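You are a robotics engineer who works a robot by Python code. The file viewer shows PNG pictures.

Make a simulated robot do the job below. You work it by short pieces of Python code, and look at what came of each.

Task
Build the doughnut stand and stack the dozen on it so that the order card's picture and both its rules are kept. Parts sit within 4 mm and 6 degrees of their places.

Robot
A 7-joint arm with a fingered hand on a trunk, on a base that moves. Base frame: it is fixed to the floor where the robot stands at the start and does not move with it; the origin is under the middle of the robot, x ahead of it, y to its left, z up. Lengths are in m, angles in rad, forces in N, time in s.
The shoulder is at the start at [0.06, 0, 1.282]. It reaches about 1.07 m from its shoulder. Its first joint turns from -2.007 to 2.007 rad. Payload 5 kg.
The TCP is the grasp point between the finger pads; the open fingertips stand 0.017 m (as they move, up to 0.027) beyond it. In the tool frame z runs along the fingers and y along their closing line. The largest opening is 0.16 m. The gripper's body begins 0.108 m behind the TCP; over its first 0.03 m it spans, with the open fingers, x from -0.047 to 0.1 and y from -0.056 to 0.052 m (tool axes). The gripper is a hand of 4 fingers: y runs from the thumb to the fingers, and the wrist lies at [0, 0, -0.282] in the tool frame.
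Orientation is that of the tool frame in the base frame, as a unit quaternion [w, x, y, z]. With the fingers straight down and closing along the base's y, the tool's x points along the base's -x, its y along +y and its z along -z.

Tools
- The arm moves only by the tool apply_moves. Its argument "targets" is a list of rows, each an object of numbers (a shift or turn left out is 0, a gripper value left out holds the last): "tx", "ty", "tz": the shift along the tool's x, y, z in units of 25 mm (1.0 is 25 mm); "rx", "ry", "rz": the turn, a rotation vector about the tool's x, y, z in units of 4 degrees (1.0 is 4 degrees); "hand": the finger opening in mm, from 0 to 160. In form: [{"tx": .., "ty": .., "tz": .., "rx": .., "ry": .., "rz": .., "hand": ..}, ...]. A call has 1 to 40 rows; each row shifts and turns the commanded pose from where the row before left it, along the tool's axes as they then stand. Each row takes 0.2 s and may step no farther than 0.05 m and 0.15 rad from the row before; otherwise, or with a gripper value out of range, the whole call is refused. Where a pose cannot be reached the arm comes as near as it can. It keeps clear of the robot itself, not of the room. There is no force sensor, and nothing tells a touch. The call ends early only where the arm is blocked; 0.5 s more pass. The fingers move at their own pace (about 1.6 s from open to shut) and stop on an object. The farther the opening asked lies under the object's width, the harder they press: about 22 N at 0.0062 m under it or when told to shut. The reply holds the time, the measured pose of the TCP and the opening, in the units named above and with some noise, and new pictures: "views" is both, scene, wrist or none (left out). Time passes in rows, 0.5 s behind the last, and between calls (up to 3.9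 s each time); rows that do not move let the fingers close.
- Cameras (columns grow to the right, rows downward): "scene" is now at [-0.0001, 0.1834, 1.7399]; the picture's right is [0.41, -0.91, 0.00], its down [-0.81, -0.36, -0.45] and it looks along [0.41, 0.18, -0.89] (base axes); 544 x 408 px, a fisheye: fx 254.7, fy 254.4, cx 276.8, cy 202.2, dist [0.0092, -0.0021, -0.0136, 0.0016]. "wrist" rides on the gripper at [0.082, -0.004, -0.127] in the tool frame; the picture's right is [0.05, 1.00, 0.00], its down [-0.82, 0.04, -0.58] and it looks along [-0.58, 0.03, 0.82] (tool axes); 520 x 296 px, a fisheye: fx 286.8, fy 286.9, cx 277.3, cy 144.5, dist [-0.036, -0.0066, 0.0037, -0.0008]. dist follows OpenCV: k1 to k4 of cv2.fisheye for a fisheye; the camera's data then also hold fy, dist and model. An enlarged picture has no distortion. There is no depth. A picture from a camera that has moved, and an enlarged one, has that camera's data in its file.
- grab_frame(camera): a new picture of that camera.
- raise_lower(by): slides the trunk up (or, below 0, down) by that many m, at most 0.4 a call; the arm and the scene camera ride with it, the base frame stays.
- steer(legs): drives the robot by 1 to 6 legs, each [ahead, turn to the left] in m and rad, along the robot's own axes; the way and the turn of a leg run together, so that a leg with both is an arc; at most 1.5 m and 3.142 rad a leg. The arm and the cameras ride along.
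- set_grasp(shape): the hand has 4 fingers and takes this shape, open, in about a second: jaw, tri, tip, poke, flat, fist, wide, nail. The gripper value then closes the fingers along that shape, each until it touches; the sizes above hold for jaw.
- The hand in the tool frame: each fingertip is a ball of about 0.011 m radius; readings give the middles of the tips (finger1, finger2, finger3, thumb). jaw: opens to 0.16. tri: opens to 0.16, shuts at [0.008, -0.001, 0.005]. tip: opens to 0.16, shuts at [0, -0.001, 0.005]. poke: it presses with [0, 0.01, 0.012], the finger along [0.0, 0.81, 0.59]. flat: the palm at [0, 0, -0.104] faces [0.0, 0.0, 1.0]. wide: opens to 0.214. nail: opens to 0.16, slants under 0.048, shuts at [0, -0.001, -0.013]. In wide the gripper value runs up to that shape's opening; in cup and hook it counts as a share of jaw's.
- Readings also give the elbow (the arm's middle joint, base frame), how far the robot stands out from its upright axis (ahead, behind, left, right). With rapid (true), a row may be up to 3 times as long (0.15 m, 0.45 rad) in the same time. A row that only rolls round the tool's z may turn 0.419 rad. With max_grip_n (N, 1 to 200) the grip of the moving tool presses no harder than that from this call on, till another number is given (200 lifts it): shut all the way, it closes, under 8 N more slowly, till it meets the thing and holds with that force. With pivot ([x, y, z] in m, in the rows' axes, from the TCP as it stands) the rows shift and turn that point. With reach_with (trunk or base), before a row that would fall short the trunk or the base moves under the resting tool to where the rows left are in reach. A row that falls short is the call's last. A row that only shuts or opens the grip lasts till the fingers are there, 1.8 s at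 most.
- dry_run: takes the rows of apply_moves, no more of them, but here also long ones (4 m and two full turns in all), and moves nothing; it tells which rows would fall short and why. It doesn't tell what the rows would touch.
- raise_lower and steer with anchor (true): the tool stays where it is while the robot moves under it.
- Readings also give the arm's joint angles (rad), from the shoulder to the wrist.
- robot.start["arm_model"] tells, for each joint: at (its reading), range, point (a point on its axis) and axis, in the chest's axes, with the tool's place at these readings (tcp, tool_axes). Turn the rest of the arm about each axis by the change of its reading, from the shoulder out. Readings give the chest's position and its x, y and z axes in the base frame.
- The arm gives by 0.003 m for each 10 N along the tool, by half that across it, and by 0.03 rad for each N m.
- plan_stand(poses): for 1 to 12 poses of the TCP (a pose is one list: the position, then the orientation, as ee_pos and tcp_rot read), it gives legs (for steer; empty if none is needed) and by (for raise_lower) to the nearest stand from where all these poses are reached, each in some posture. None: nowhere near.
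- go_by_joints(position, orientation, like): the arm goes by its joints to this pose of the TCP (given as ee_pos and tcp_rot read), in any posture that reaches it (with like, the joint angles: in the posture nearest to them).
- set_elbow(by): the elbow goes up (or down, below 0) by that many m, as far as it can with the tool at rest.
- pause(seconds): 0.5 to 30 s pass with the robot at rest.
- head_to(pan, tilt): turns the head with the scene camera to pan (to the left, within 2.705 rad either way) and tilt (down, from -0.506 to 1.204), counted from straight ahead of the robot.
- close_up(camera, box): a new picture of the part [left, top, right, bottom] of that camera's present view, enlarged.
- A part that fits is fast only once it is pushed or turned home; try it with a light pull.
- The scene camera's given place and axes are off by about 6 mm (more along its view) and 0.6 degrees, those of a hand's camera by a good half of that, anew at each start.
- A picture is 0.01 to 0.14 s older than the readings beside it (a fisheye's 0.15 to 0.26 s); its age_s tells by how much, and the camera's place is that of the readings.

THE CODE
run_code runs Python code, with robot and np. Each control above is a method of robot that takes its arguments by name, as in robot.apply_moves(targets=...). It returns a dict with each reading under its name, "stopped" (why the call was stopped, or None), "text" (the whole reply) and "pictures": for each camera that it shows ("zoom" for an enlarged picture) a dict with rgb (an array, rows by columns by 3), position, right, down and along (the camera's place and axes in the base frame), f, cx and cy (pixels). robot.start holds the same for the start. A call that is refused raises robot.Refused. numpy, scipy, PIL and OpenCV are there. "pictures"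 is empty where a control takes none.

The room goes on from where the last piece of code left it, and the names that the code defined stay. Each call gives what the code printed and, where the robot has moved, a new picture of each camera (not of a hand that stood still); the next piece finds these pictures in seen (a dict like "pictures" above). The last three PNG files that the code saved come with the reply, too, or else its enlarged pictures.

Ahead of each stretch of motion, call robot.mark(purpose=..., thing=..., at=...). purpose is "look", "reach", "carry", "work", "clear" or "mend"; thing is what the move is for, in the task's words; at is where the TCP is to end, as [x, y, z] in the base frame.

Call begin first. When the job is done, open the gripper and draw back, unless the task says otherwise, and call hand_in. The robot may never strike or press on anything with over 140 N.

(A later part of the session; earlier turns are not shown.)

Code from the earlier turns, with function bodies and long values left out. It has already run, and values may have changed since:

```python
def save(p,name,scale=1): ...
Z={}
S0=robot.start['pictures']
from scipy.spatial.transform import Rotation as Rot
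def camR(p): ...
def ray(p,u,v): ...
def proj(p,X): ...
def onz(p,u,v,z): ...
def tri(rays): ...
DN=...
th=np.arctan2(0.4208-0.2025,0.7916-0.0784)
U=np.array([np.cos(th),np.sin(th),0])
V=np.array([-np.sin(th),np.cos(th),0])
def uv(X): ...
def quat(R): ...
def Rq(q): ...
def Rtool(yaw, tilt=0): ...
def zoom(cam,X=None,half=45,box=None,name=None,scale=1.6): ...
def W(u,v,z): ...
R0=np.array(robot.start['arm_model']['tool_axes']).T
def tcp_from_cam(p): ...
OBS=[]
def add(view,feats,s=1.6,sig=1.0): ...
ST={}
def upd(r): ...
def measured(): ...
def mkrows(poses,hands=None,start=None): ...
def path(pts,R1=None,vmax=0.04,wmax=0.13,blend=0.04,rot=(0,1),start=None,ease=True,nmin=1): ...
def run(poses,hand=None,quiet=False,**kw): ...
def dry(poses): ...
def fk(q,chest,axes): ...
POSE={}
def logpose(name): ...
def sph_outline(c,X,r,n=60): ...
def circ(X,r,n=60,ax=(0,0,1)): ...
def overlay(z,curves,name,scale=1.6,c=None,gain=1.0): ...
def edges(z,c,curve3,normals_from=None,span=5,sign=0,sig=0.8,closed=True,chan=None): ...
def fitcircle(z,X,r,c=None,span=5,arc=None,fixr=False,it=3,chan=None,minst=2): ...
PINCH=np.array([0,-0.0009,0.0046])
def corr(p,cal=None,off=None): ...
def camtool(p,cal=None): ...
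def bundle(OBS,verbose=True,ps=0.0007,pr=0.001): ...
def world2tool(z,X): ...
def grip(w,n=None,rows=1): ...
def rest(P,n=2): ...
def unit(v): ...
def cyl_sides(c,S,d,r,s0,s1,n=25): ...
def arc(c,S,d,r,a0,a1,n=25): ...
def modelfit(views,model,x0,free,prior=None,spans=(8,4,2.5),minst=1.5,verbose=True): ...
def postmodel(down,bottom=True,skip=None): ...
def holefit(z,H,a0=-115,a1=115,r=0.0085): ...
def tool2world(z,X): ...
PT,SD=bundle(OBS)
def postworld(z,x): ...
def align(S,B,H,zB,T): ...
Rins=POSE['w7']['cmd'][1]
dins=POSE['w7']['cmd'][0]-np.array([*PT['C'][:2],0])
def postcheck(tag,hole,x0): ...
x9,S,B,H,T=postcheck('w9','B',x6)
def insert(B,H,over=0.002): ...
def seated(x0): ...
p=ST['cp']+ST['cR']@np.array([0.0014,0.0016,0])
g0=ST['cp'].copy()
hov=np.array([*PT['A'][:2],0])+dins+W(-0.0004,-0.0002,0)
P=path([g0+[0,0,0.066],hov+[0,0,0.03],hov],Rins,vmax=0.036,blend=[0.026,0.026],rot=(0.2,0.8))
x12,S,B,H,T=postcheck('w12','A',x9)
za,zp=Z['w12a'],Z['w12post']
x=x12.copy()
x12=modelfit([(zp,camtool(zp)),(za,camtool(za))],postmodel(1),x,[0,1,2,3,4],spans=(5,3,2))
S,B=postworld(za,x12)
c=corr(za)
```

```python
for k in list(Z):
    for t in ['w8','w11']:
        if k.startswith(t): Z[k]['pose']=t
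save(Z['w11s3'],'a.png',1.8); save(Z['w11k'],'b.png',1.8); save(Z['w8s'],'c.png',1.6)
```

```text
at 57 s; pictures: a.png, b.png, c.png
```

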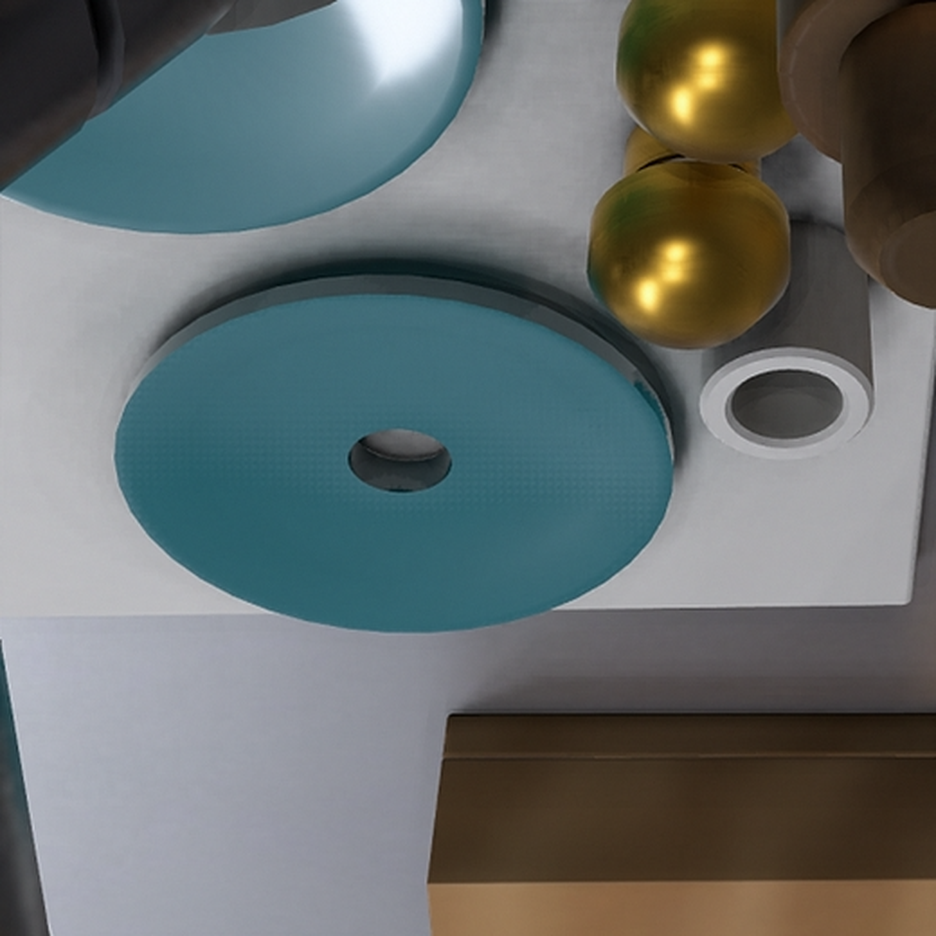

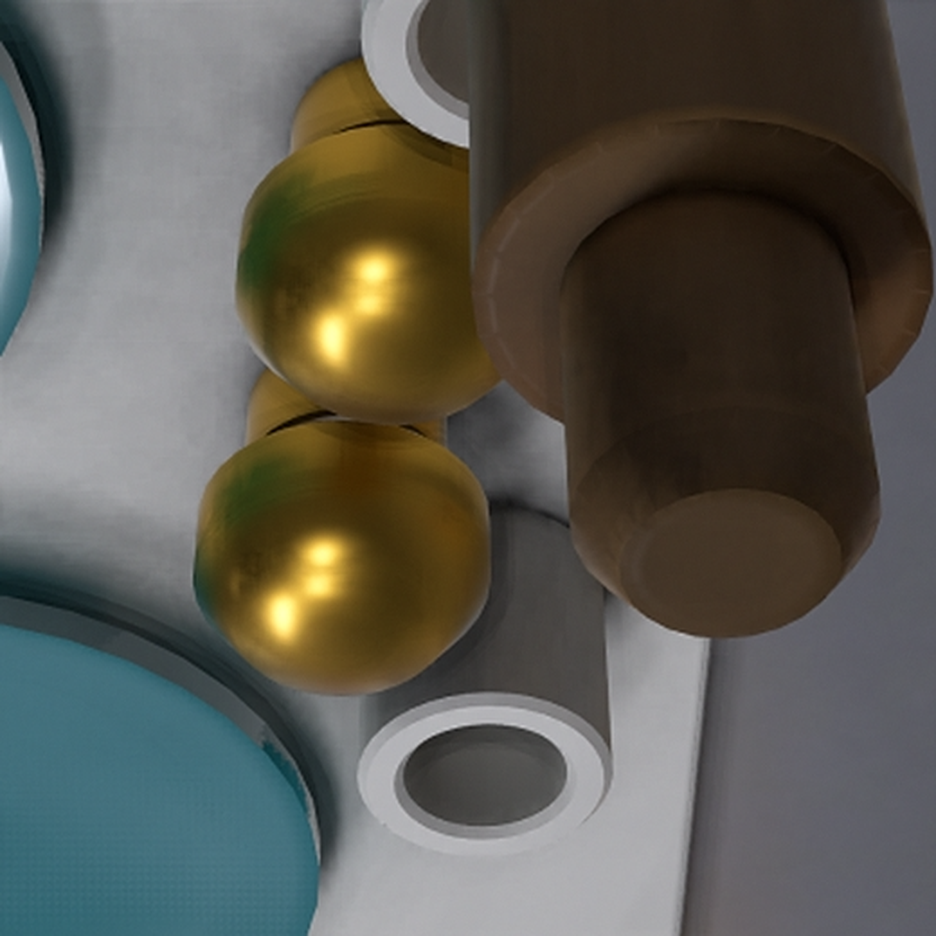

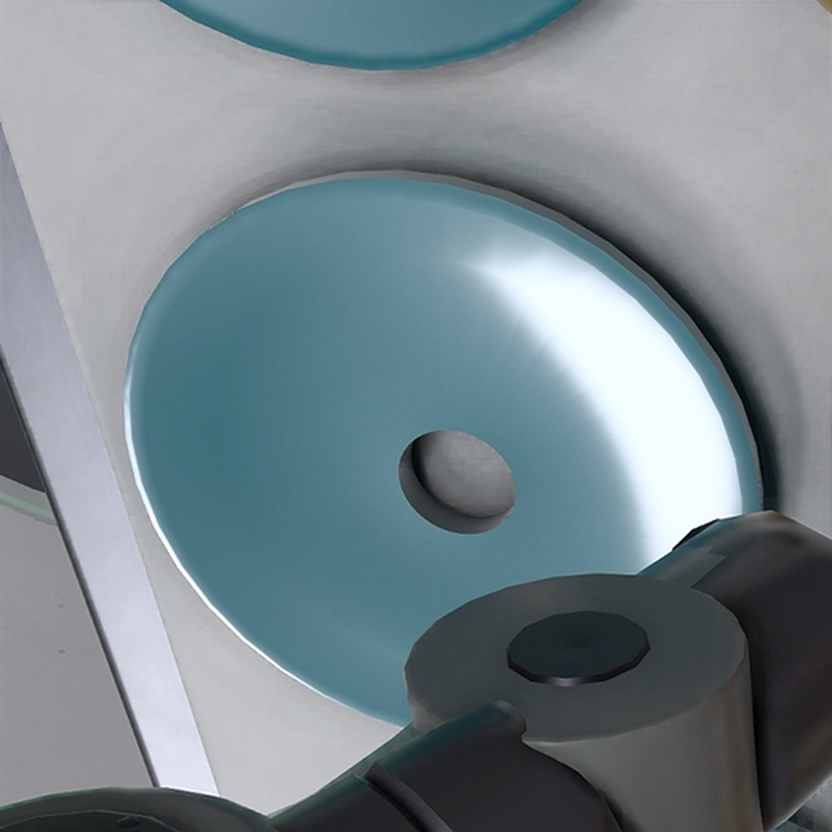

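```python
add('w11s3',dict(s3=(400,460),mBR=(910,603),cornFL=(428,882),k3=(689,254)),s=1.8)
add('w11s',dict(s1=(452.5,436)))
add('w11post',dict(p1=(412,616)),s=1.5)
add('w8s',dict(s2=(457.5,482)))
add('w8post',dict(p2=(526,822),cornFL=(246,985),cornBL=(604,988)),s=2)
PT,SD=bundle(OBS)
for n in ['A','B','C','s1','s2','s3','k1','k2','k3','mBR','p1','botFR']: print(n,PT[n],uv(PT[n]))
up=np.array([0,0,1.])
# rim: far half is the top edge's outline, near half shows top and bottom edge
def rimmodel(x,c,k): return [arc(c,x[:3],up,x[3],100,260,40),arc(c,x[:3],up,x[3]-0.0003,-70,70,30)]
SA={}
for n,vs in dict(s3=['w11s3','w2mat','s1mat','sau0'],s2=['w8s','s1mat','sau0'],s1=['w11s','s1mat','sau0']).items():
    V_=[(Z[k],corr(Z[k])) for k in vs]
    SA[n]=modelfit(V_,rimmodel,[*PT[n][:2],0.8995,0.048],[0,1,2,3],spans=(5,3,2)); print(n,uv(SA[n][:3]),SA[n][3])
z=Z['w11s3']; c=corr(z); X=SA['s3'][:3]
overlay(z,[circ(X,SA['s3'][3]),arc(c,X-[0,0,0.004],up,SA['s3'][3],-80,80),circ(PT['s3'],0.009),circ([*PT['s3'][:2],PT['mBR'][2]],0.009),sph_outline(c,PT['k3'],0.0155)],'o1',scale=2)
```

```text
scene [-0.0038  0.0066 -0.003  -0.0033  0.0046  0.0018] +- [0.0015 0.002  0.0029 0.0014 0.0014 0.0012]
wrist [-0.0007  0.0011  0.0045  0.0011  0.0036  0.0012] +- [0.0007 0.0017 0.0027 0.001  0.0012 0.0012]
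base [-0.0004 -0.0005 -0.0005] +- [0.0004 0.0004 0.0005]
w0 [0.2  0.47 0.1 ] [0.31 0.04 0.44]
w1 [0.15 0.03 0.2 ] [ 0.44  0.2  -0.36]
w11 [-0.59 -0.52 -0.16] [-1.16 -0.51  0.5 ]
w2 [-1.48  0.46 -0.52] [ 0.5   0.72 -0.78]
w3 [ 0.19 -0.68  2.5 ] [0.27 0.46 0.38]
w5 [-0.11  0.04 -0.71] [ 0.18  0.11 -0.1 ]
w8 [ 1.11  1.3  -0.27] [-0.16 -0.21 -0.07]
{'board': 0.29, 'knobs': 0.92, 'parts': 0.21, 's1mat': 0.46, 'sau0': 0.48, 'trayL': 0.4, 'trayR': 0.26, 'w11post': 0.13, 'w11s': 0.18, 'w11s3': 0.25, 'w1a': 0.53, 'w1b': 0.25, 'w2board': 0.18, 'w2mat': 0.3, 'w2post': 0.23, 'w2tray': 1.06, 'w3post': 0.23, 'w5a': 0.01, 'w5post': 0.26, 'w8post': 0.22, 'w8s': 0.11, 'wboard': 0.32}
A [0.4913 0.3679 0.9155] [0.5775 0.208  0.9155]
B [0.5204 0.2619 0.9155] [0.5743 0.0981 0.9155]
C [0.5497 0.1558 0.9155] [ 0.5713 -0.0119  0.9155]
s1 [0.2959 0.7194 0.8981] [0.4935 0.6013 0.8981]
s2 [0.3279 0.6144 0.8981] [0.4933 0.4915 0.8981]
s3 [0.3861 0.5169 0.898 ] [0.5204 0.3813 0.898 ]
k1 [0.3715 0.7182 0.9115] [0.5654 0.578  0.9115]
k2 [0.4065 0.6385 0.9115] [0.5755 0.4915 0.9115]
k3 [0.4143 0.5983 0.9115] [0.5712 0.4509 0.9115]
mBR [0.4932 0.4878 0.8894] [0.6144 0.3221 0.8894]
p1 [0.3768 0.7747 1.0668] [0.587  0.6305 1.0668]
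botFR [0.5086 0.0824 0.8811] [ 0.5105 -0.07    0.8811]
n 280 median px 0.17 sd [0.03 0.04 0.04 0.02]
s3 [0.5205 0.3814 0.901 ] 0.04804872345193257
n 199 median px 0.41 sd [0.04 0.05 0.08 0.04]
s2 [0.4938 0.4917 0.9002] 0.04828277334106298
n 196 median px 0.28 sd [0.04 0.04 0.07 0.03]
s1 [0.4937 0.6014 0.9012] 0.04796829146929543
at 57 s; pictures: o1.png
```

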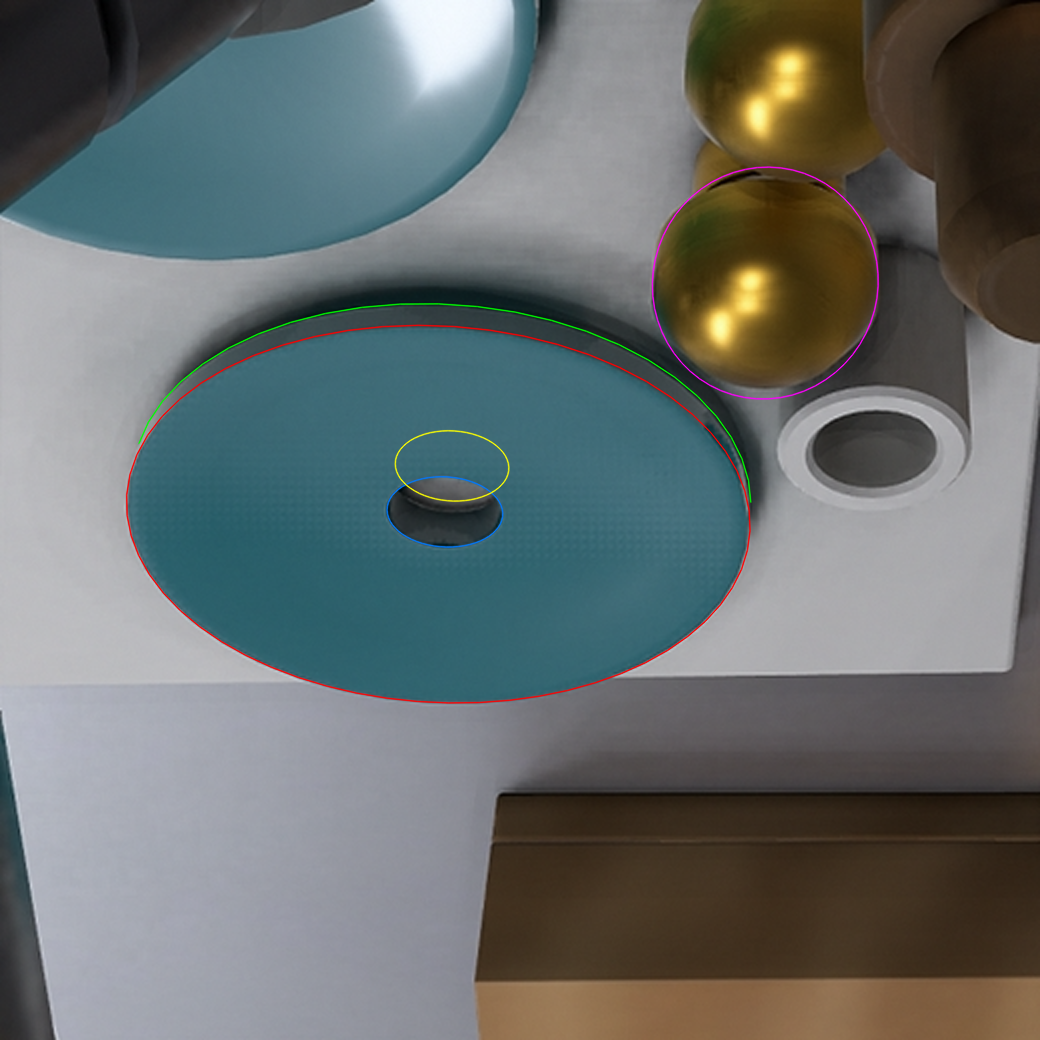

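```python
def onx(c,u,v,x):
    o,d=ray(c,u,v); return o+d*(x-o[0])/d[0]
c=camtool(Z['w1f'])
print('160 f1 DIP',onx(c,338/1.6,361/1.6,0.041),'PIP',onx(c,497/1.6,534/1.6,0.042))
c=camtool(Z['w1t'])
print('160 th IP',onx(c,412/1.6,320/1.6,0.013),'MP',onx(c,342/1.6,592/1.6,0.014))
w2full=dict(S0['wrist']); c=camtool(w2full)
print('50 f2 DIP',onx(c,383,132,0.011),'PIP',onx(c,436,185,0.012),'th IP',onx(c,177,122,0.013),'MP',onx(c,103,170,0.014))
print('13 f2 DIP',onx(c,352,126,0.011),'PIP',onx(c,410,178,0.012),'th IP',onx(c,211,122,0.013),'MP',onx(c,124,160,0.014))
print('spare open DIP',onx(c,501,101,0.041),'PIP',onx(c,511,137,0.042),'squeezed DIP',onx(c,472,91,0.041),'PIP',onx(c,489,129,0.042))
def box(lo,hi):
    a,b=np.array(lo),np.array(hi); idx=[(0,0,0),(1,0,0),(1,1,0),(0,1,0),(0,0,0),(0,0,1),(1,0,1),(1,0,0),(1,0,1),(1,1,1),(1,1,0),(1,1,1),(0,1,1),(0,1,0),(0,1,1),(0,0,1)]
    return np.array([[ (a,b)[i][0],(a,b)[j][1],(a,b)[k][2]] for i,j,k in idx])
p,R=POSE['w2']['cmd']; tw=lambda X:(R@np.atleast_2d(X).T).T+p
overlay(Z['s2hand'],[tw(box([-.047,-.056,-.138],[.05,.052,-.108])),tw([0.082,-0.004,-0.127]),tw(np.array([[0,0,0],[0,0,-0.282]])),tw(np.array([[-0.05,0,-0.167],[0.05,0,-0.167]]))],'o1',scale=2)
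p=np.array([0.5296,-0.0433,1.1701]);R=R0
overlay(Z['hand'],[tw(box([-.047,-.056,-.138],[.05,.052,-.108])),tw([0.082,-0.004,-0.127]),tw(np.array([[0,0,0],[0,0,-0.282]])),tw(np.array([[0,-0.05,-0.167],[0,0.05,-0.167]]))],'o2',scale=2)
```

```text
160 f1 DIP [ 0.041   0.0854 -0.019 ] PIP [ 0.042   0.0712 -0.0578]
160 th IP [ 0.013  -0.0859 -0.018 ] MP [ 0.014  -0.0697 -0.0546]
50 f2 DIP [ 0.011   0.0501 -0.0144] PIP [ 0.012   0.0616 -0.0529] th IP [ 0.013  -0.046  -0.0168] MP [ 0.014  -0.0663 -0.0539]
13 f2 DIP [ 0.011   0.0351 -0.0106] PIP [ 0.012   0.0508 -0.0486] th IP [ 0.013  -0.0301 -0.016 ] MP [ 0.014  -0.0595 -0.0471]
spare open DIP [ 0.041   0.1074 -0.0263] PIP [ 0.042   0.0803 -0.0619] squeezed DIP [ 0.041   0.0897 -0.0208] PIP [ 0.042   0.0705 -0.058 ]
at 57 s; pictures: o1.png, o2.png
```

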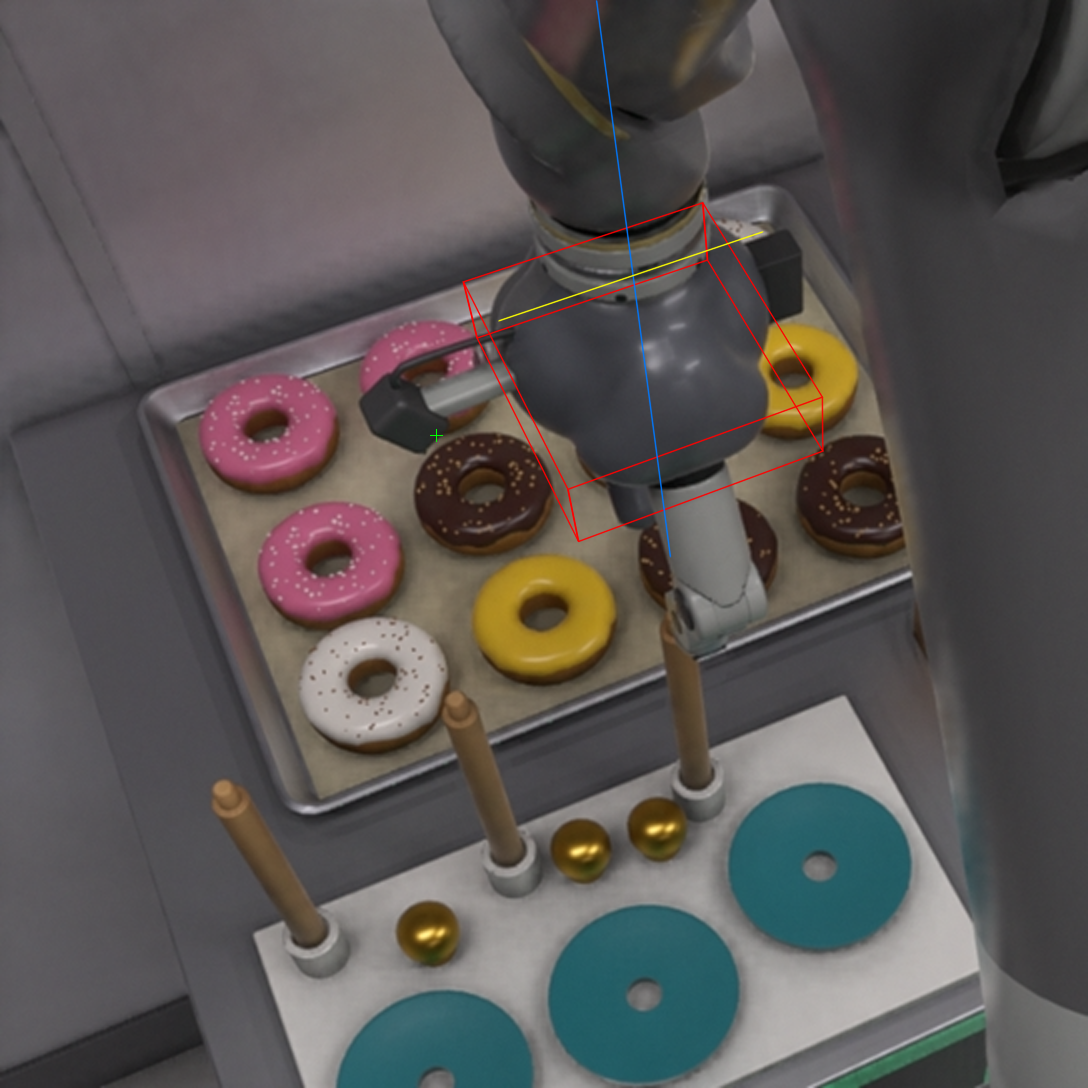

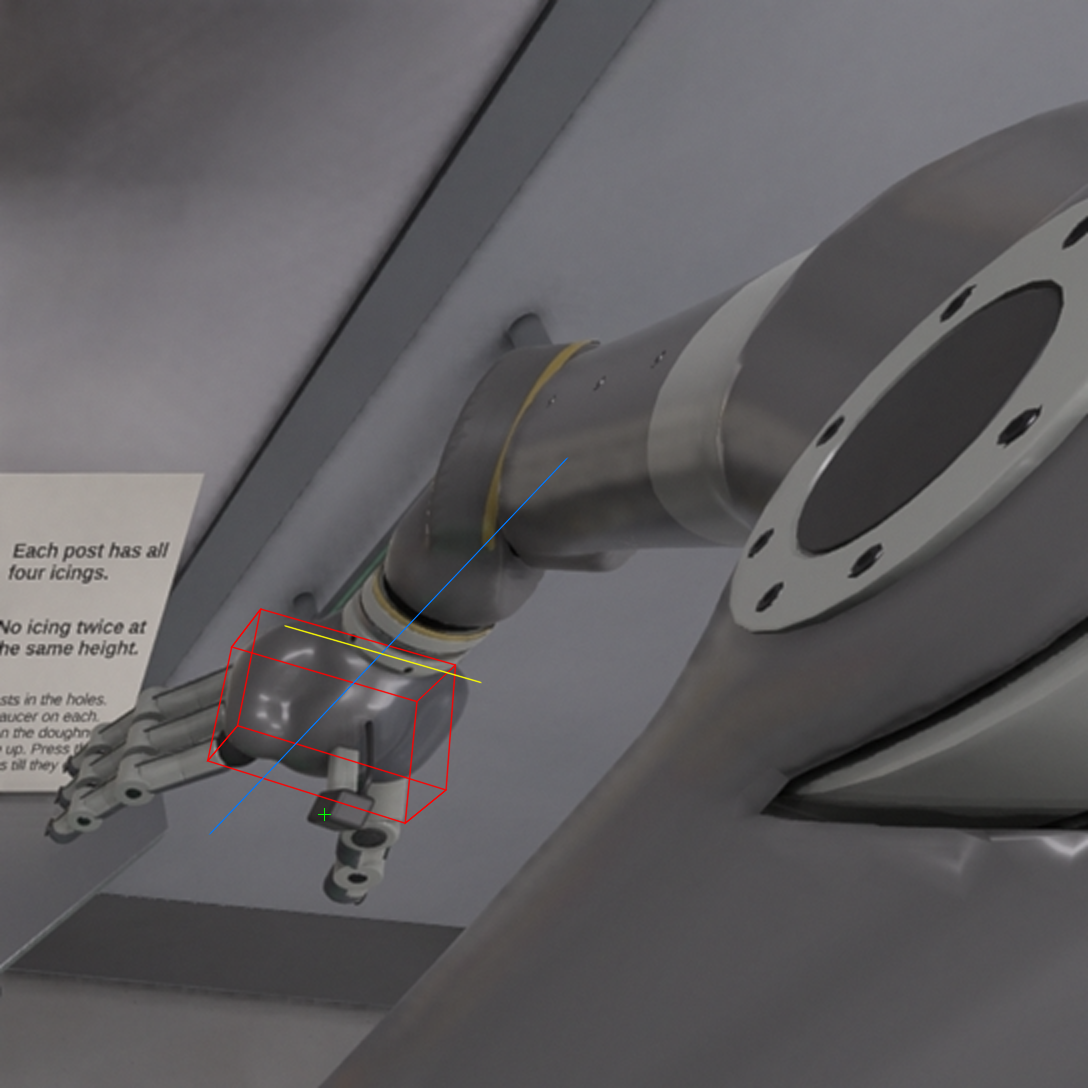

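```python
ZT=0.881; ZM=0.8897; ZB=0.9155; ZTIP=1.0675
for nme,a,b in [('cardBL',(41,446),(183,372)),]:
    print(nme,uv(onz(corr(Z['card']),*a,ZT)),uv(onz(corr(Z['s11board']),b[0]/1.6,b[1]/1.6,ZT)))
cBL=onz(corr(Z['s11board']),183/1.6,372/1.6,ZT); cBR=onz(corr(Z['s11board']),785/1.6,56/1.6,ZT); print(uv(cBL),uv(cBR))
sf=dict(seen['scene']); sf['cam']='scene'
cTL,e=tri([ray(corr(Z['card']),61,157),ray(corr(sf),292,97)]); print('cardTL',uv(cTL),e)
# doughnuts: torus fit
def tor_outline(c,X,R_,r,inner=False,n=48,ax=(0,0,1),a0=0,a1=360,h=None):
    """outline of a ring with an elliptic section (r wide, h high), seen from c"""
    h=h or r
    ax=unit(ax); o=np.array(c['position']); w=unit((o-X)-ax*((o-X)@ax)); b=np.cross(ax,w); t=np.radians(np.linspace(a0,a1,n)); out=[]
    for ti in t:
        e=np.cos(ti)*w+np.sin(ti)*b; C=X+R_*e; d=o-C; A_,B_=(d@e)/r,(d@ax)/h; L=np.hypot(A_,B_); ph=np.arctan2(B_,A_); da=np.arccos(min(1,1/L))
        a=ph+da if inner else ph-da
        out.append(C+r*np.cos(a)*e+h*np.sin(a)*ax)
    return np.array(out)
DNP={}
dmodel=lambda x,c,k:[tor_outline(c,x[:3],x[3],x[4],h=x[5]),tor_outline(c,x[:3],x[3],x[4],True,16,a0=-70,a1=70,h=x[5])]
def inview(z,X,m=25):
    q=proj(corr(z),X)[0]; return m<q[0]<z['rgb'].shape[1]-m and m<q[1]<z['rgb'].shape[0]-m
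for n in DN:
    X=np.array([*PT[n][:2],0.899]); vs=[k for k in ['w1a','w1b','trayL','trayR','w2tray','s1tray'] if inview(Z[k],X,50)]
    x=modelfit([(Z[k],corr(Z[k])) for k in vs],dmodel,[*X,0.0265,0.0135,0.015],[0,1,2,3,4,5],spans=(6,3,2),verbose=False); DNP[n]=x
    print(n,uv(x[:3]),x[3:],vs)
z=Z['w1a']; c=corr(z); overlay(z,sum([dmodel(DNP[n],c,0) for n in ['C3','C2','Y2','W2','W1','Y1']],[]),'o1',scale=2)
z=Z['trayR']; c=corr(z); overlay(z,sum([dmodel(DNP[n],c,0) for n in ['C3','C2','Y2','W2','W1','Y1']],[]),'o2',scale=2)
for n,a,b in [('rimBR',('trayR',790,172),('w1a',232,790)),('rimFR',('trayR',722,795),('w1a',72,64)),('rimFL',('trayL',125,731),('w1b',718,132)),('papFR',('trayR',689,788),('w1a',133,99))]:
    X,e=tri([ray(corr(Z[v]),p/1.6,q_/1.6) for v,p,q_ in (a,b)]); print(n,uv(X),e)
print(uv(PT['pBR']))
```

```text
cardBL [0.713  0.1298 0.881 ] [0.7129 0.1145 0.881 ]
[0.7129 0.1145 0.881 ] [ 0.7643 -0.2902  0.881 ]
cardTL [0.85   0.1484 1.1563] [np.float64(0.004363266185015139), np.float64(0.004363266185015225)]
P1 [0.9269 0.5573 0.8969] [0.0263 0.0148 0.0184] ['w1b', 'trayL', 's1tray']
P2 [0.9294 0.4572 0.9019] [0.0268 0.0137 0.0088] ['w1b', 'trayL', 'trayR', 'w2tray', 's1tray']
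Y1 [0.9305 0.3561 0.8951] [0.0265 0.0144 0.0183] ['w1a', 'trayR', 'w2tray', 's1tray']
W1 [0.9296 0.255  0.9035] [0.0266 0.0138 0.0082] ['w1a', 'trayR', 's1tray']
P3 [0.8166 0.5534 0.899 ] [0.0266 0.0142 0.0151] ['w1b', 'trayL', 's1tray']
C1 [0.8291 0.4567 0.901 ] [0.027  0.0135 0.0106] ['w1b', 'trayL', 'w2tray', 's1tray']
W2 [0.8302 0.3552 0.9014] [0.0267 0.0138 0.0088] ['w1a', 'trayR', 'w2tray', 's1tray']
Y2 [0.8301 0.2544 0.903 ] [0.0265 0.0136 0.0081] ['w1a', 'trayR', 's1tray']
W3 [0.7275 0.5559 0.903 ] [0.0267 0.0135 0.0089] ['w1b', 'trayL', 's1tray']
Y3 [0.7288 0.4555 0.9029] [0.0266 0.0134 0.007 ] ['w1b', 'trayL', 'w2tray', 's1tray']
C2 [0.7303 0.3544 0.8949] [0.0268 0.0141 0.0189] ['w1a', 'trayR', 'w2tray', 's1tray']
C3 [0.7307 0.2534 0.8961] [0.0267 0.0142 0.0178] ['w1a', 'trayR', 's1tray']
rimBR [0.995  0.19   0.8924] [np.float64(0.0010633069629033785), np.float64(0.0010633069629033152)]
rimFR [0.6728 0.1899 0.8939] [np.float64(0.0016019480163558168), np.float64(0.001601948016355888)]
rimFL [0.6661 0.6152 0.8993] [np.float64(0.0010675373662279311), np.float64(0.0010675373662278498)]
papFR [0.6858 0.2021 0.8794] [np.float64(0.0009797091985153505), np.float64(0.0009797091985154426)]
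[0.9779 0.2051 0.8824]
at 57 s; pictures: o1.png, o2.png
```

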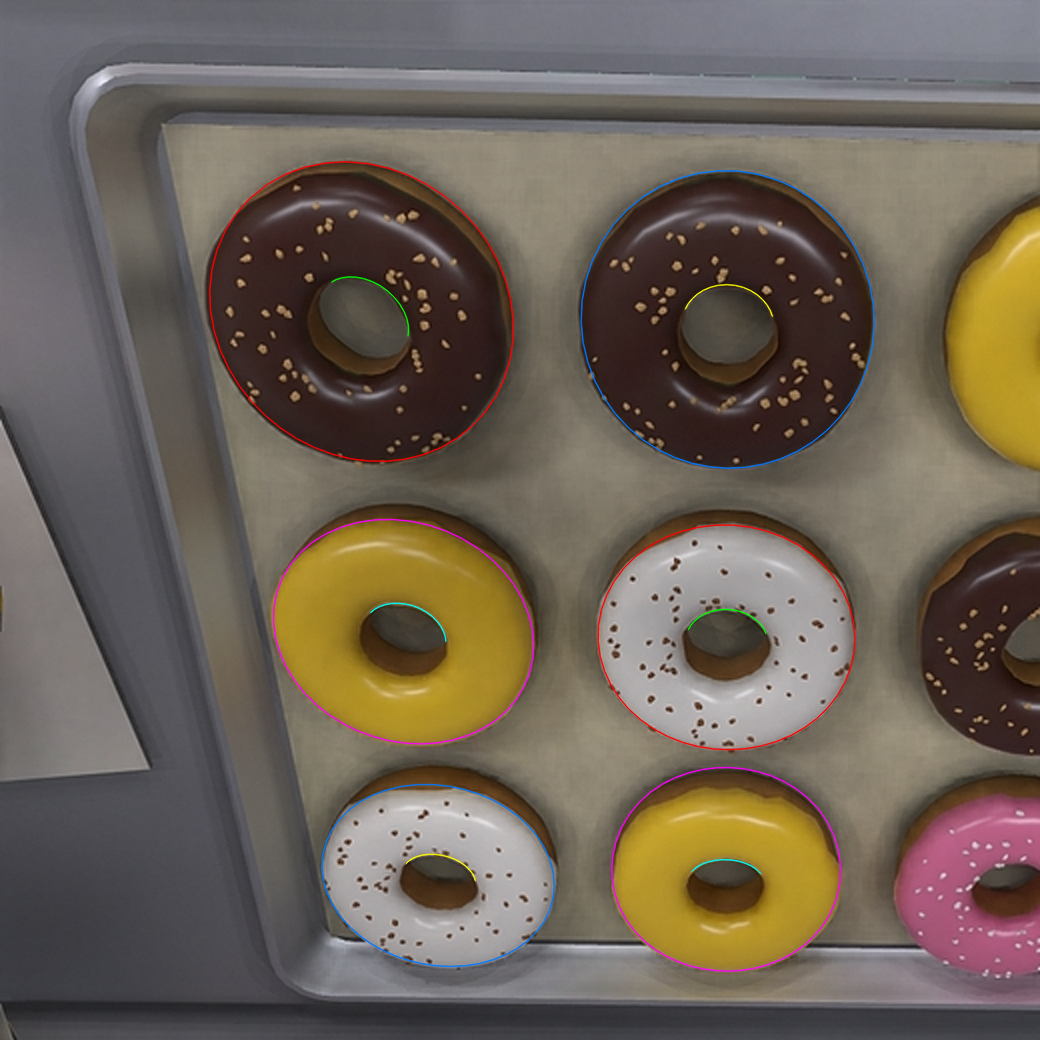

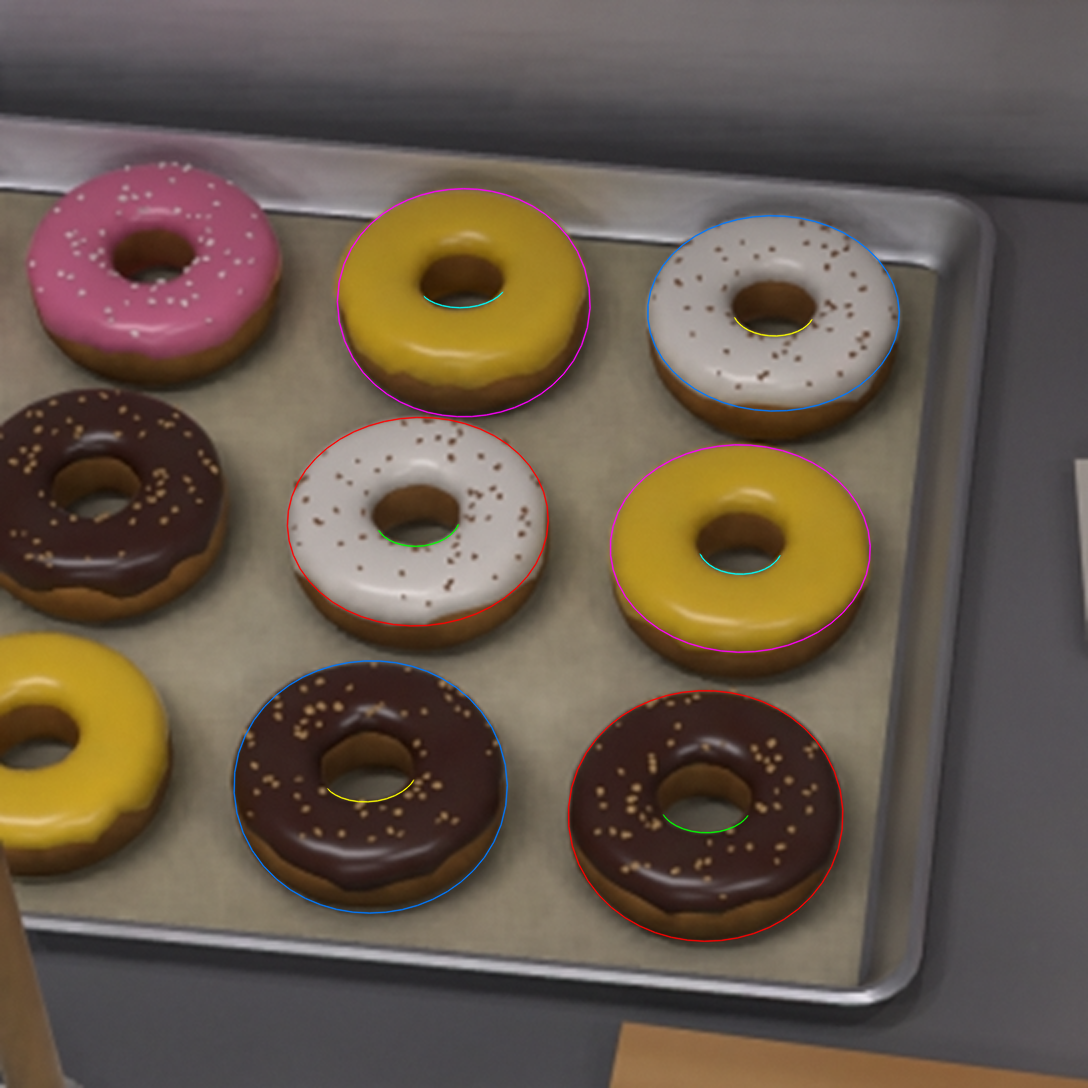

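```python
ZD=0.8975
DON={n:np.array([*DNP[n][:2],ZD]) for n in DNP}
def seg(a,b,r0,r1,n=6):
    t=np.linspace(0,1,n)[:,None]; return np.hstack([np.array(a)*(1-t)+np.array(b)*t,r0*(1-t)+r1*t])
def handpts(w,sq=0.0):
    I=lambda v:np.interp(w,[0.013,0.05,0.16],v)
    ft=[0,w/2+0.010,0.0057];fd=[0,I([.035,.050,.0854]),I([-.011,-.0144,-.019])];fp=[0,I([.051,.0616,.071]),I([-.049,-.053,-.058])];fk=[0,.04,-.105]
    tt=[0,-w/2-0.0135,0.0037];td=[0,I([-.030,-.046,-.086]),I([-.016,-.017,-.018])];tp=[0,I([-.0595,-.066,-.070]),I([-.047,-.054,-.055])];tk=[0,-.04,-.105]
    H={'finger':np.vstack([seg(ft,fd,.011,.012),seg(fd,fp,.012,.013),seg(fp,fk,.013,.013)]),'thumb':np.vstack([seg(tt,td,.0127,.014),seg(td,tp,.014,.015),seg(tp,tk,.015,.015)])}
    sp=[]
    for s in {0.0,sq}:
        for x in (.03,-.03):
            a=[x,.1245-.0245*s,-.015+.018*s];b=[x,.107-.017*s,-.028+.007*s];c=[x,.080-.01*s,-.062+.004*s];d=[x,.04,-.105]
            sp+=[seg(a,b,.011,.012),seg(b,c,.012,.013),seg(c,d,.013,.013)]
    H['spare']=np.vstack(sp)
    g=np.array([[x,y,z_,0.015] for x in np.linspace(-.032,.035,6) for y in np.linspace(-.041,.037,7) for z_ in np.linspace(-.152,-.119,3)])
    H['body']=g; H['cam']=np.vstack([seg([.088,-.012,-.132],[.088,.004,-.132],.017,.017,2),seg([.04,-.004,-.135],[.085,-.004,-.135],.012,.012)])
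    H['arm']=seg([0,0,-.18],[0,0,-.30],.042,.06)
    return H
def sd_box(P,lo,hi):
    c=(np.array(lo)+hi)/2; h=(np.array(hi)-lo)/2; q=np.abs(P-c)-h; return np.linalg.norm(np.maximum(q,0),axis=1)+np.minimum(q.max(1),0)
def sd_cyl(P,X,r,z0,z1,rr=0):
    q=np.stack([np.hypot(P[:,0]-X[0],P[:,1]-X[1])-r+rr,np.abs(P[:,2]-(z0+z1)/2)-(z1-z0)/2+rr],1); return np.linalg.norm(np.maximum(q,0),axis=1)+np.minimum(q.max(1),0)-rr
WORLD=dict(tray=set(DON),sau={'s1','s2','s3'},knob={'k1','k2','k3'},stack={'A':-1,'B':-1,'C':-1},capped=set())
HD=0.030
def obstacles(P,skip=(),Wd=None):
    Wd=Wd or WORLD
    Q=np.stack([P@U,P@V,P[:,2]],1); o={}
    o['table']=sd_box(Q,[0.421,-0.35,0.85],[1.02,0.70,ZT]); o['mat']=sd_box(Q,[0.434,0.322,0.86],[0.615,0.662,ZM]); o['wall']=1.02-Q[:,0]
    bu=unit(PT['A']-PT['C']); bn=np.array([bu[1],-bu[0],0]); Bq=np.stack([(P-PT['B'])@bn,(P-PT['B'])@bu,P[:,2]],1)
    o['board']=sd_box(Bq,[-0.061,-0.171,0.86],[0.061,0.171,ZB])
    cd=unit(cBR-cBL); c0=W(0.711,0.13,ZT); cu=unit((cTL-c0)-cd*((cTL-c0)@cd)); cn=np.cross(cd,cu); Cq=np.stack([(P-c0)@cd,(P-c0)@cu,(P-c0)@cn],1)
    o['card']=sd_box(Cq,[0,0,-0.003],[0.43,0.31,0.003])
    o['cardfoot']=sd_box(Q,[0.75,-0.28,0.86],[1.0,0.15,ZT+0.01])
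    o['rim']=np.minimum.reduce([sd_box(Q,[0.664,0.185,0.86],[0.678,0.623,0.896]),sd_box(Q,[0.982,0.185,0.86],[0.998,0.623,0.896]),sd_box(Q,[0.664,0.185,0.86],[0.998,0.199,0.896]),sd_box(Q,[0.664,0.609,0.86],[0.998,0.623,0.896])])
    o['trayfloor']=sd_box(Q,[0.67,0.19,0.86],[0.99,0.62,0.8825])
    for h in 'ABC':
        o['post'+h]=np.minimum(sd_cyl(P,PT[h],0.008,0.9,ZTIP-0.012),sd_cyl(P,PT[h],0.005,0.9,ZTIP)); n=Wd['stack'][h]
        if n>=0: o['sau'+h]=sd_cyl(P,PT[h],0.048,ZB,ZB+0.0115)
        if n>=1: o['stack'+h]=sd_cyl(P,PT[h],0.041,ZB,ZB+0.008+HD*n,0.011)
        if h in Wd['capped']: o['cap'+h]=sd_cyl(P,PT[h],0.0155,1.055,1.092,0.012)
    for p in ['p1','p2','p3']: o['cup'+p]=sd_cyl(P,PT[p],0.014,0.88,0.911)
    for s in Wd['sau']: o[s]=sd_cyl(P,SA[s],0.048,0.88,0.901)
    for k in Wd['knob']: o[k]=sd_cyl(P,PT[k],0.0155,0.88,0.926,0.012)
    for d in Wd['tray']: o[d]=sd_cyl(P,DON[d],0.041,0.8825,0.9128,0.011)
    return {k:v for k,v in o.items() if k not in skip}
def clear(p,R,w,sq=0,skip=(),Wd=None,ignore=(),top=1):
    H=handpts(w,sq); names=sum([[k]*len(v) for k,v in H.items()],[]); A_=np.vstack(list(H.values())); P=p+A_[:,:3]@R.T; names=np.array(names); out=[]
    for k,d in obstacles(P,skip,Wd).items():
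        d=d-A_[:,3]
        for (a,b) in ignore:
            if k.startswith(b): d=np.where(names==a,1,d)
        i=np.argmin(d); out.append((round(float(d[i])*1000,1),str(names[i]),k))
    out.sort(); return out[0] if top==1 else out[:top]
def RT(yawdeg,tilt=0,roll=0): return Rtool(th+np.radians(yawdeg),np.radians(tilt))@Rot.from_euler('x',roll,degrees=True).as_matrix()
IGN=[('finger','mat'),('thumb','mat'),('finger','board'),('thumb','board'),('finger','trayfloor'),('thumb','trayfloor'),('finger','table'),('thumb','table')]
import copy
Wd=copy.deepcopy(WORLD)
for yaw in range(-260,70,10):
    R=RT(yaw,31); s=f'{yaw:5d} '
    for h in 'CBA':
        Wd['stack']={k:(0 if k!=h else -1) for k in 'ABC'}
        s+=f" {h}:{str(min(clear(np.array([*PT[h][:2],z_])-R@PINCH,R,0.104,0.5,Wd=Wd,ignore=IGN+[('body','post'+h)]) for z_ in (0.929,0.98,1.03))):36s}"
    for n in ['s3','s2','s1']:
        s+=f" {n}:{str(clear(np.array([*SA[n][:2],ZM+0.0135])-R@PINCH,R,0.108,0.5,skip=[n],ignore=IGN)):32s}"
    print(s)
```

```text
-260  C:(24.3, 'spare', 'board')             B:(-18.9, 'body', 'postC')             A:(-19.0, 'body', 'postB')             s3:(1.9, 'thumb', 'cupp3')          s2:(-13.3, 'thumb', 'k2')           s1:(-4.1, 'thumb', 'k1')           
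 -250  C:(18.8, 'spare', 'board')             B:(-20.5, 'body', 'postC')             A:(-20.3, 'body', 'postB')             s3:(-9.1, 'thumb', 'cupp3')         s2:(-7.8, 'thumb', 'k2')            s1:(4.0, 'thumb', 'cupp1')         
 -240  C:(19.7, 'spare', 'board')             B:(-3.3, 'body', 'postC')              A:(-3.1, 'body', 'postB')              s3:(-16.2, 'thumb', 'cupp3')        s2:(0.7, 'thumb', 'k2')             s1:(5.3, 'thumb', 'cupp1')         
 -230  C:(22.6, 'thumb', 'sauB')              B:(-5.3, 'spare', 'postC')             A:(-5.4, 'spare', 'postB')             s3:(-13.6, 'thumb', 'cupp3')        s2:(-1.1, 'spare', 'mat')           s1:(-1.1, 'spare', 'mat')          
 -220  C:(11.6, 'thumb', 'sauB')              B:(-13.0, 'spare', 'sauC')             A:(-13.3, 'spare', 'sauB')             s3:(-8.0, 'thumb', 'k3')            s2:(-3.9, 'spare', 'mat')           s1:(-12.2, 'spare', 's2')          
 -210  C:(1.4, 'thumb', 'sauB')               B:(-17.5, 'spare', 'postC')            A:(-17.7, 'spare', 'postB')            s3:(-9.6, 'thumb', 'k3')            s2:(-8.3, 'spare', 's3')            s1:(-15.2, 'spare', 's2')          
 -200  C:(-6.9, 'thumb', 'sauB')              B:(-17.4, 'spare', 'postC')            A:(-17.2, 'spare', 'postB')            s3:(-13.8, 'spare', 'board')        s2:(-15.2, 'spare', 's3')           s1:(-15.2, 'spare', 's2')          
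 -190  C:(-9.9, 'thumb', 'sauB')              B:(-15.4, 'spare', 'sauC')             A:(-15.4, 'spare', 'sauB')             s3:(-22.0, 'spare', 'board')        s2:(-15.2, 'spare', 's3')           s1:(-15.2, 'spare', 's2')          
 -180  C:(-9.9, 'thumb', 'sauB')              B:(-15.4, 'spare', 'sauC')             A:(-15.4, 'spare', 'sauB')             s3:(-22.0, 'spare', 'board')        s2:(-15.2, 'spare', 's3')           s1:(-15.2, 'spare', 's2')          
 -170  C:(-9.9, 'thumb', 'sauB')              B:(-14.6, 'spare', 'postC')            A:(-14.4, 'spare', 'postB')            s3:(-15.9, 'spare', 'board')        s2:(-15.2, 'spare', 's3')           s1:(-9.7, 'finger', 's2')          
 -160  C:(-5.2, 'thumb', 'sauB')              B:(-5.2, 'thumb', 'sauA')              A:(-2.8, 'finger', 'sauB')             s3:(-9.7, 'thumb', 's2')            s2:(-15.1, 'spare', 's3')           s1:(-19.7, 'spare', 'k2')          
 -150  C:(2.6, 'thumb', 'sauB')               B:(2.7, 'thumb', 'sauA')               A:(5.9, 'finger', 'sauB')              s3:(-7.1, 'thumb', 's2')            s2:(-16.3, 'spare', 'cupp3')        s1:(-16.2, 'spare', 'cupp2')       
 -140  C:(11.0, 'thumb', 'sauB')              B:(11.1, 'thumb', 'sauA')              A:(16.1, 'finger', 'sauB')             s3:(-0.6, 'spare', 'mat')           s2:(-19.3, 'spare', 'cupp3')        s1:(-15.7, 'spare', 'cupp2')       
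 -130  C:(5.6, 'body', 'postB')               B:(5.4, 'body', 'postA')               A:(26.1, 'spare', 'rim')               s3:(3.1, 'spare', 'mat')            s2:(-8.0, 'finger', 'k3')           s1:(-8.3, 'finger', 'k1')          
 -120  C:(-10.5, 'body', 'postB')             B:(-10.7, 'body', 'postA')             A:(16.4, 'spare', 'rim')               s3:(4.8, 'spare', 'table')          s2:(-7.3, 'finger', 'k3')           s1:(-17.5, 'finger', 'k1')         
 -110  C:(-17.2, 'body', 'postB')             B:(-17.0, 'body', 'postA')             A:(15.6, 'spare', 'rim')               s3:(4.8, 'spare', 'table')          s2:(-7.4, 'finger', 'k2')           s1:(-18.5, 'finger', 'k1')         
 -100  C:(-20.3, 'body', 'postB')             B:(-20.4, 'body', 'postA')             A:(6.9, 'spare', 'C3')                 s3:(4.8, 'spare', 'table')          s2:(-13.6, 'finger', 'k2')          s1:(-12.5, 'finger', 'k1')         
  -90  C:(-19.9, 'arm', 'postB')              B:(-19.9, 'arm', 'postA')              A:(2.3, 'spare', 'C3')                 s3:(4.8, 'spare', 'cupp3')          s2:(-13.6, 'spare', 'cupp2')        s1:(-12.7, 'spare', 'cupp1')       
  -80  C:(-18.9, 'body', 'postB')             B:(-19.0, 'body', 'postA')             A:(5.2, 'spare', 'C3')                 s3:(-3.4, 'finger', 'cupp3')        s2:(-5.7, 'finger', 'k2')           s1:(-3.9, 'spare', 'mat')          
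  -70  C:(-20.5, 'body', 'postB')             B:(-20.3, 'body', 'postA')             A:(15.6, 'spare', 'rim')               s3:(-11.6, 'finger', 'cupp3')       s2:(-14.1, 'spare', 'k1')           s1:(-0.7, 'spare', 'mat')          
  -60  C:(-3.3, 'body', 'postB')              B:(-3.1, 'body', 'postA')              A:(15.9, 'spare', 'rim')               s3:(-14.1, 'finger', 'cupp3')       s2:(-25.0, 'spare', 'k1')           s1:(4.8, 'spare', 'table')         
  -50  C:(-5.3, 'spare', 'postB')             B:(-5.4, 'spare', 'postA')             A:(22.2, 'spare', 'rim')               s3:(-19.3, 'spare', 'k2')           s2:(-15.1, 'spare', 'k1')           s1:(4.8, 'spare', 'table')         
  -40  C:(-13.0, 'spare', 'sauB')             B:(-13.3, 'spare', 'sauA')             A:(11.4, 'thumb', 'sauB')              s3:(-19.4, 'spare', 'k2')           s2:(-12.2, 'spare', 's1')           s1:(6.8, 'spare', 'table')         
  -30  C:(-17.5, 'spare', 'postB')            B:(-17.7, 'spare', 'postA')            A:(1.3, 'thumb', 'sauB')               s3:(-8.3, 'spare', 's2')            s2:(-15.2, 'spare', 's1')           s1:(1.8, 'thumb', 's2')            
  -20  C:(-17.4, 'spare', 'postB')            B:(-17.2, 'spare', 'postA')            A:(-7.0, 'thumb', 'sauB')              s3:(-15.2, 'spare', 's2')           s2:(-15.2, 'spare', 's1')           s1:(-7.2, 'thumb', 's2')           
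  -10  C:(-15.4, 'spare', 'sauB')             B:(-15.4, 'spare', 'sauA')             A:(-9.9, 'thumb', 'sauB')              s3:(-15.2, 'spare', 's2')           s2:(-15.2, 'spare', 's1')           s1:(-9.7, 'thumb', 's2')           
    0  C:(-15.4, 'spare', 'sauB')             B:(-15.4, 'spare', 'sauA')             A:(-9.9, 'thumb', 'sauB')              s3:(-15.2, 'spare', 's2')           s2:(-15.2, 'spare', 's1')           s1:(-9.7, 'thumb', 's2')           
   10  C:(-14.6, 'spare', 'postB')            B:(-14.4, 'spare', 'postA')            A:(-9.9, 'thumb', 'sauB')              s3:(-15.2, 'spare', 's2')           s2:(-9.7, 'finger', 's1')           s1:(-9.7, 'thumb', 's2')           
   20  C:(-2.9, 'finger', 'sauB')             B:(-5.2, 'thumb', 'sauC')              A:(-5.2, 'thumb', 'sauB')              s3:(-15.1, 'spare', 's2')           s2:(-9.7, 'thumb', 's3')            s1:(-7.8, 'thumb', 's2')           
   30  C:(5.8, 'finger', 'sauB')              B:(2.6, 'thumb', 'sauC')               A:(2.7, 'thumb', 'sauB')               s3:(-4.8, 'finger', 's2')           s2:(-7.1, 'thumb', 's3')            s1:(0.2, 'thumb', 's2')            
   40  C:(16.0, 'finger', 'sauB')             B:(11.0, 'thumb', 'sauC')              A:(11.1, 'thumb', 'sauB')              s3:(1.4, 'spare', 'mat')            s2:(0.2, 'thumb', 's3')             s1:(9.1, 'thumb', 's2')            
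   50  C:(26.8, 'finger', 'sauB')             B:(5.6, 'body', 'postC')               A:(5.4, 'body', 'postB')               s3:(6.4, 'spare', 'table')          s2:(-1.4, 'thumb', 'k3')            s1:(0.7, 'thumb', 'k1')            
   60  C:(30.2, 'spare', 'postC')             B:(-10.5, 'body', 'postC')             A:(-10.7, 'body', 'postB')             s3:(10.2, 'spare', 'table')         s2:(-7.0, 'thumb', 'k3')            s1:(-10.5, 'thumb', 'k1')
at 57 s; pictures: none, as the robot has not moved
```

```python
def checkpath(P,ws,sq=0,skip=(),ignore=IGN,Wd=None):
    ws=[ws]*len(P) if np.isscalar(ws) else ws; res=[]
    prev=(ST['cp'],ST['cR']); wp=ws[0]
    for i,((p,R),w) in enumerate(zip(P,ws)):
        res.append((clear(p,R,w,sq,skip,Wd,ignore),i))
    res.sort(); print('least room',res[:3])
def handramp(P,w0,w1,i0,i1):
    return [float(np.interp(i,[i0,i1],[w0,w1])) for i in range(len(P))]
def sync(g=0.5):
    e=0.5*(ST['mp']+ST['p'])-ST['cp']; ST['cp']=ST['cp']+g*e
    w=Rot.from_matrix(ST['cR'].T@ST['mR']).as_rotvec(); ST['cR']=ST['cR']@Rot.from_rotvec(g*w).as_matrix()
Rs3=RT(-120,31)
tgt=np.array([*SA['s3'][:2],0])-Rs3@PINCH; tgt[2]=ZM+0.016+0.005
p0=ST['cp'].copy()
P=path([[p0[0],p0[1],1.135],W(0.53,0.37,1.10),[tgt[0],tgt[1],0.99],tgt],Rs3,vmax=0.04,blend=[0.035,0.06,0.04],rot=(0.28,0.85))
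ws=handramp(P,38,112,6,11)
print(len(P)); checkpath(P,np.array(ws)/1000,skip=['s3']); dry(P)
for n,yaw in [('s2',-232),('s1',-232)]:
    R=RT(yaw,31); q_=np.array([*SA[n][:2],ZM+0.0135])-R@PINCH
    print(n,robot.dry_run(targets=mkrows([(p0+[0,0,0.12],ST['cR']),(q_+[0,0,0.1],R),(q_,R)]))['text'])
for h in 'CBA':
    R=RT(-140,31); q_=np.array([*PT[h][:2],0.929])-R@PINCH
    print(h,robot.dry_run(targets=mkrows([(p0+[0,0,0.12],ST['cR']),(q_+[0,0,0.18],R),(q_,R)]))['text'])
```

```text
16
least room [((9.4, 'finger', 'postA'), 0), ((9.4, 'finger', 'postA'), 1), ((9.4, 'finger', 'postA'), 2)]
every row is in reach
fingertips at the last pose, as now bent (base frame): [[0.493, 0.52, 0.894], [0.401, 0.514, 0.907], [0.479, 0.47, 0.924], [0.37, 0.522, 0.909]]
s2 every row is in reach
fingertips at the last pose, as now bent (base frame): [[0.291, 0.514, 0.891], [0.319, 0.602, 0.904], [0.25, 0.547, 0.921], [0.339, 0.629, 0.906]]
s1 every row is in reach
fingertips at the last pose, as now bent (base frame): [[0.258, 0.619, 0.891], [0.287, 0.707, 0.904], [0.218, 0.651, 0.921], [0.306, 0.733, 0.906]]
C every row is in reach
fingertips at the last pose, as now bent (base frame): [[0.651, 0.122, 0.916], [0.563, 0.147, 0.929], [0.621, 0.08, 0.946], [0.536, 0.166, 0.931]]
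B every row is in reach
fingertips at the last pose, as now bent (base frame): [[0.622, 0.228, 0.916], [0.534, 0.253, 0.929], [0.591, 0.186, 0.946], [0.506, 0.272, 0.931]]
A every row is in reach
fingertips at the last pose, as now bent (base frame): [[0.593, 0.334, 0.916], [0.504, 0.359, 0.929], [0.562, 0.292, 0.946], [0.477, 0.378, 0.931]]
at 57 s; pictures: scene, wrist
```

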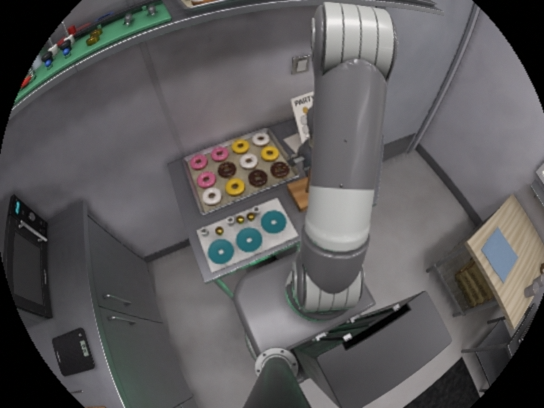

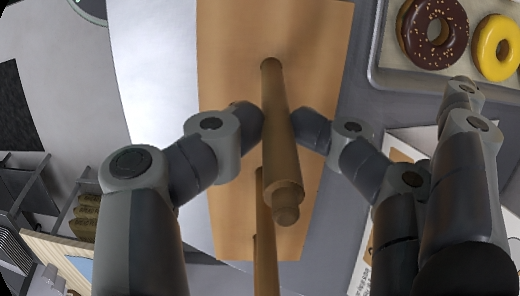

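```python
P=path([p0+W(0,0.075,0.002),[tgt[0],tgt[1],0.99],tgt],Rs3,vmax=0.028,blend=[0.03,0.04],rot=(0.18,0.8))
ws=handramp(P,38,112,2,6)
print(len(P)); checkpath(P,np.array(ws)/1000,skip=['s3'])
c_=[clear(p,R,w/1000,0,['s3'],None,IGN) for (p,R),w in zip(P,ws)]; print(c_)
assert min(c_)[0]>5
robot.mark(purpose='clear',thing='post',at=(p0+W(0,0.06,0)).tolist())
run([(p0,ST['cR'])],hand=[38],quiet=True)
robot.mark(purpose='reach',thing='saucer',at=(tgt-[0,0,0.004]).tolist())
run(rest(P,1),hand=ws+[None]); sync(); logpose('w14'); print(ST['tips'])
Z['w14s']=zoom('wrist',box=[150,40,400,230],name='a',scale=2)
Z['s14']=zoom('scene',X=SA['s3'][:3]+[0,0,0.05],half=60,name='b')
```

```text
13
least room [((9.6, 'finger', 'postA'), 0), ((9.9, 'spare', 'rim'), 12), ((12.5, 'spare', 'rim'), 11)]
[(9.6, 'finger', 'postA'), (13.4, 'finger', 'postA'), (26.7, 'finger', 'postA'), (50.3, 'spare', 'postA'), (64.3, 'spare', 'postA'), (75.4, 'spare', 'postA'), (81.8, 'spare', 'C2'), (76.0, 'spare', 'C2'), (63.2, 'spare', 'C2'), (40.4, 'spare', 'rim'), (22.0, 'spare', 'rim'), (12.5, 'spare', 'rim'), (9.9, 'spare', 'rim')]
t 61.0 rows 14 tcp uvz [0.5224 0.3851 0.9108] err mm [-0.1  2.1  0.1] read mm [-0.5  1.9 -0.4] rot err deg [ 0.11 -0.13 -0.03] w 0.1093 q [-0.574, 0.817, -0.351, 2.187, -0.394, 0.667, 0.82]
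[[ 0.0301  0.1223 -0.0136]
 [-0.0004  0.0662  0.0061]
 [-0.0298  0.1221 -0.0135]
 [ 0.     -0.0691  0.0046]]
at 61 s; pictures: scene, wrist, a.png, b.png
```

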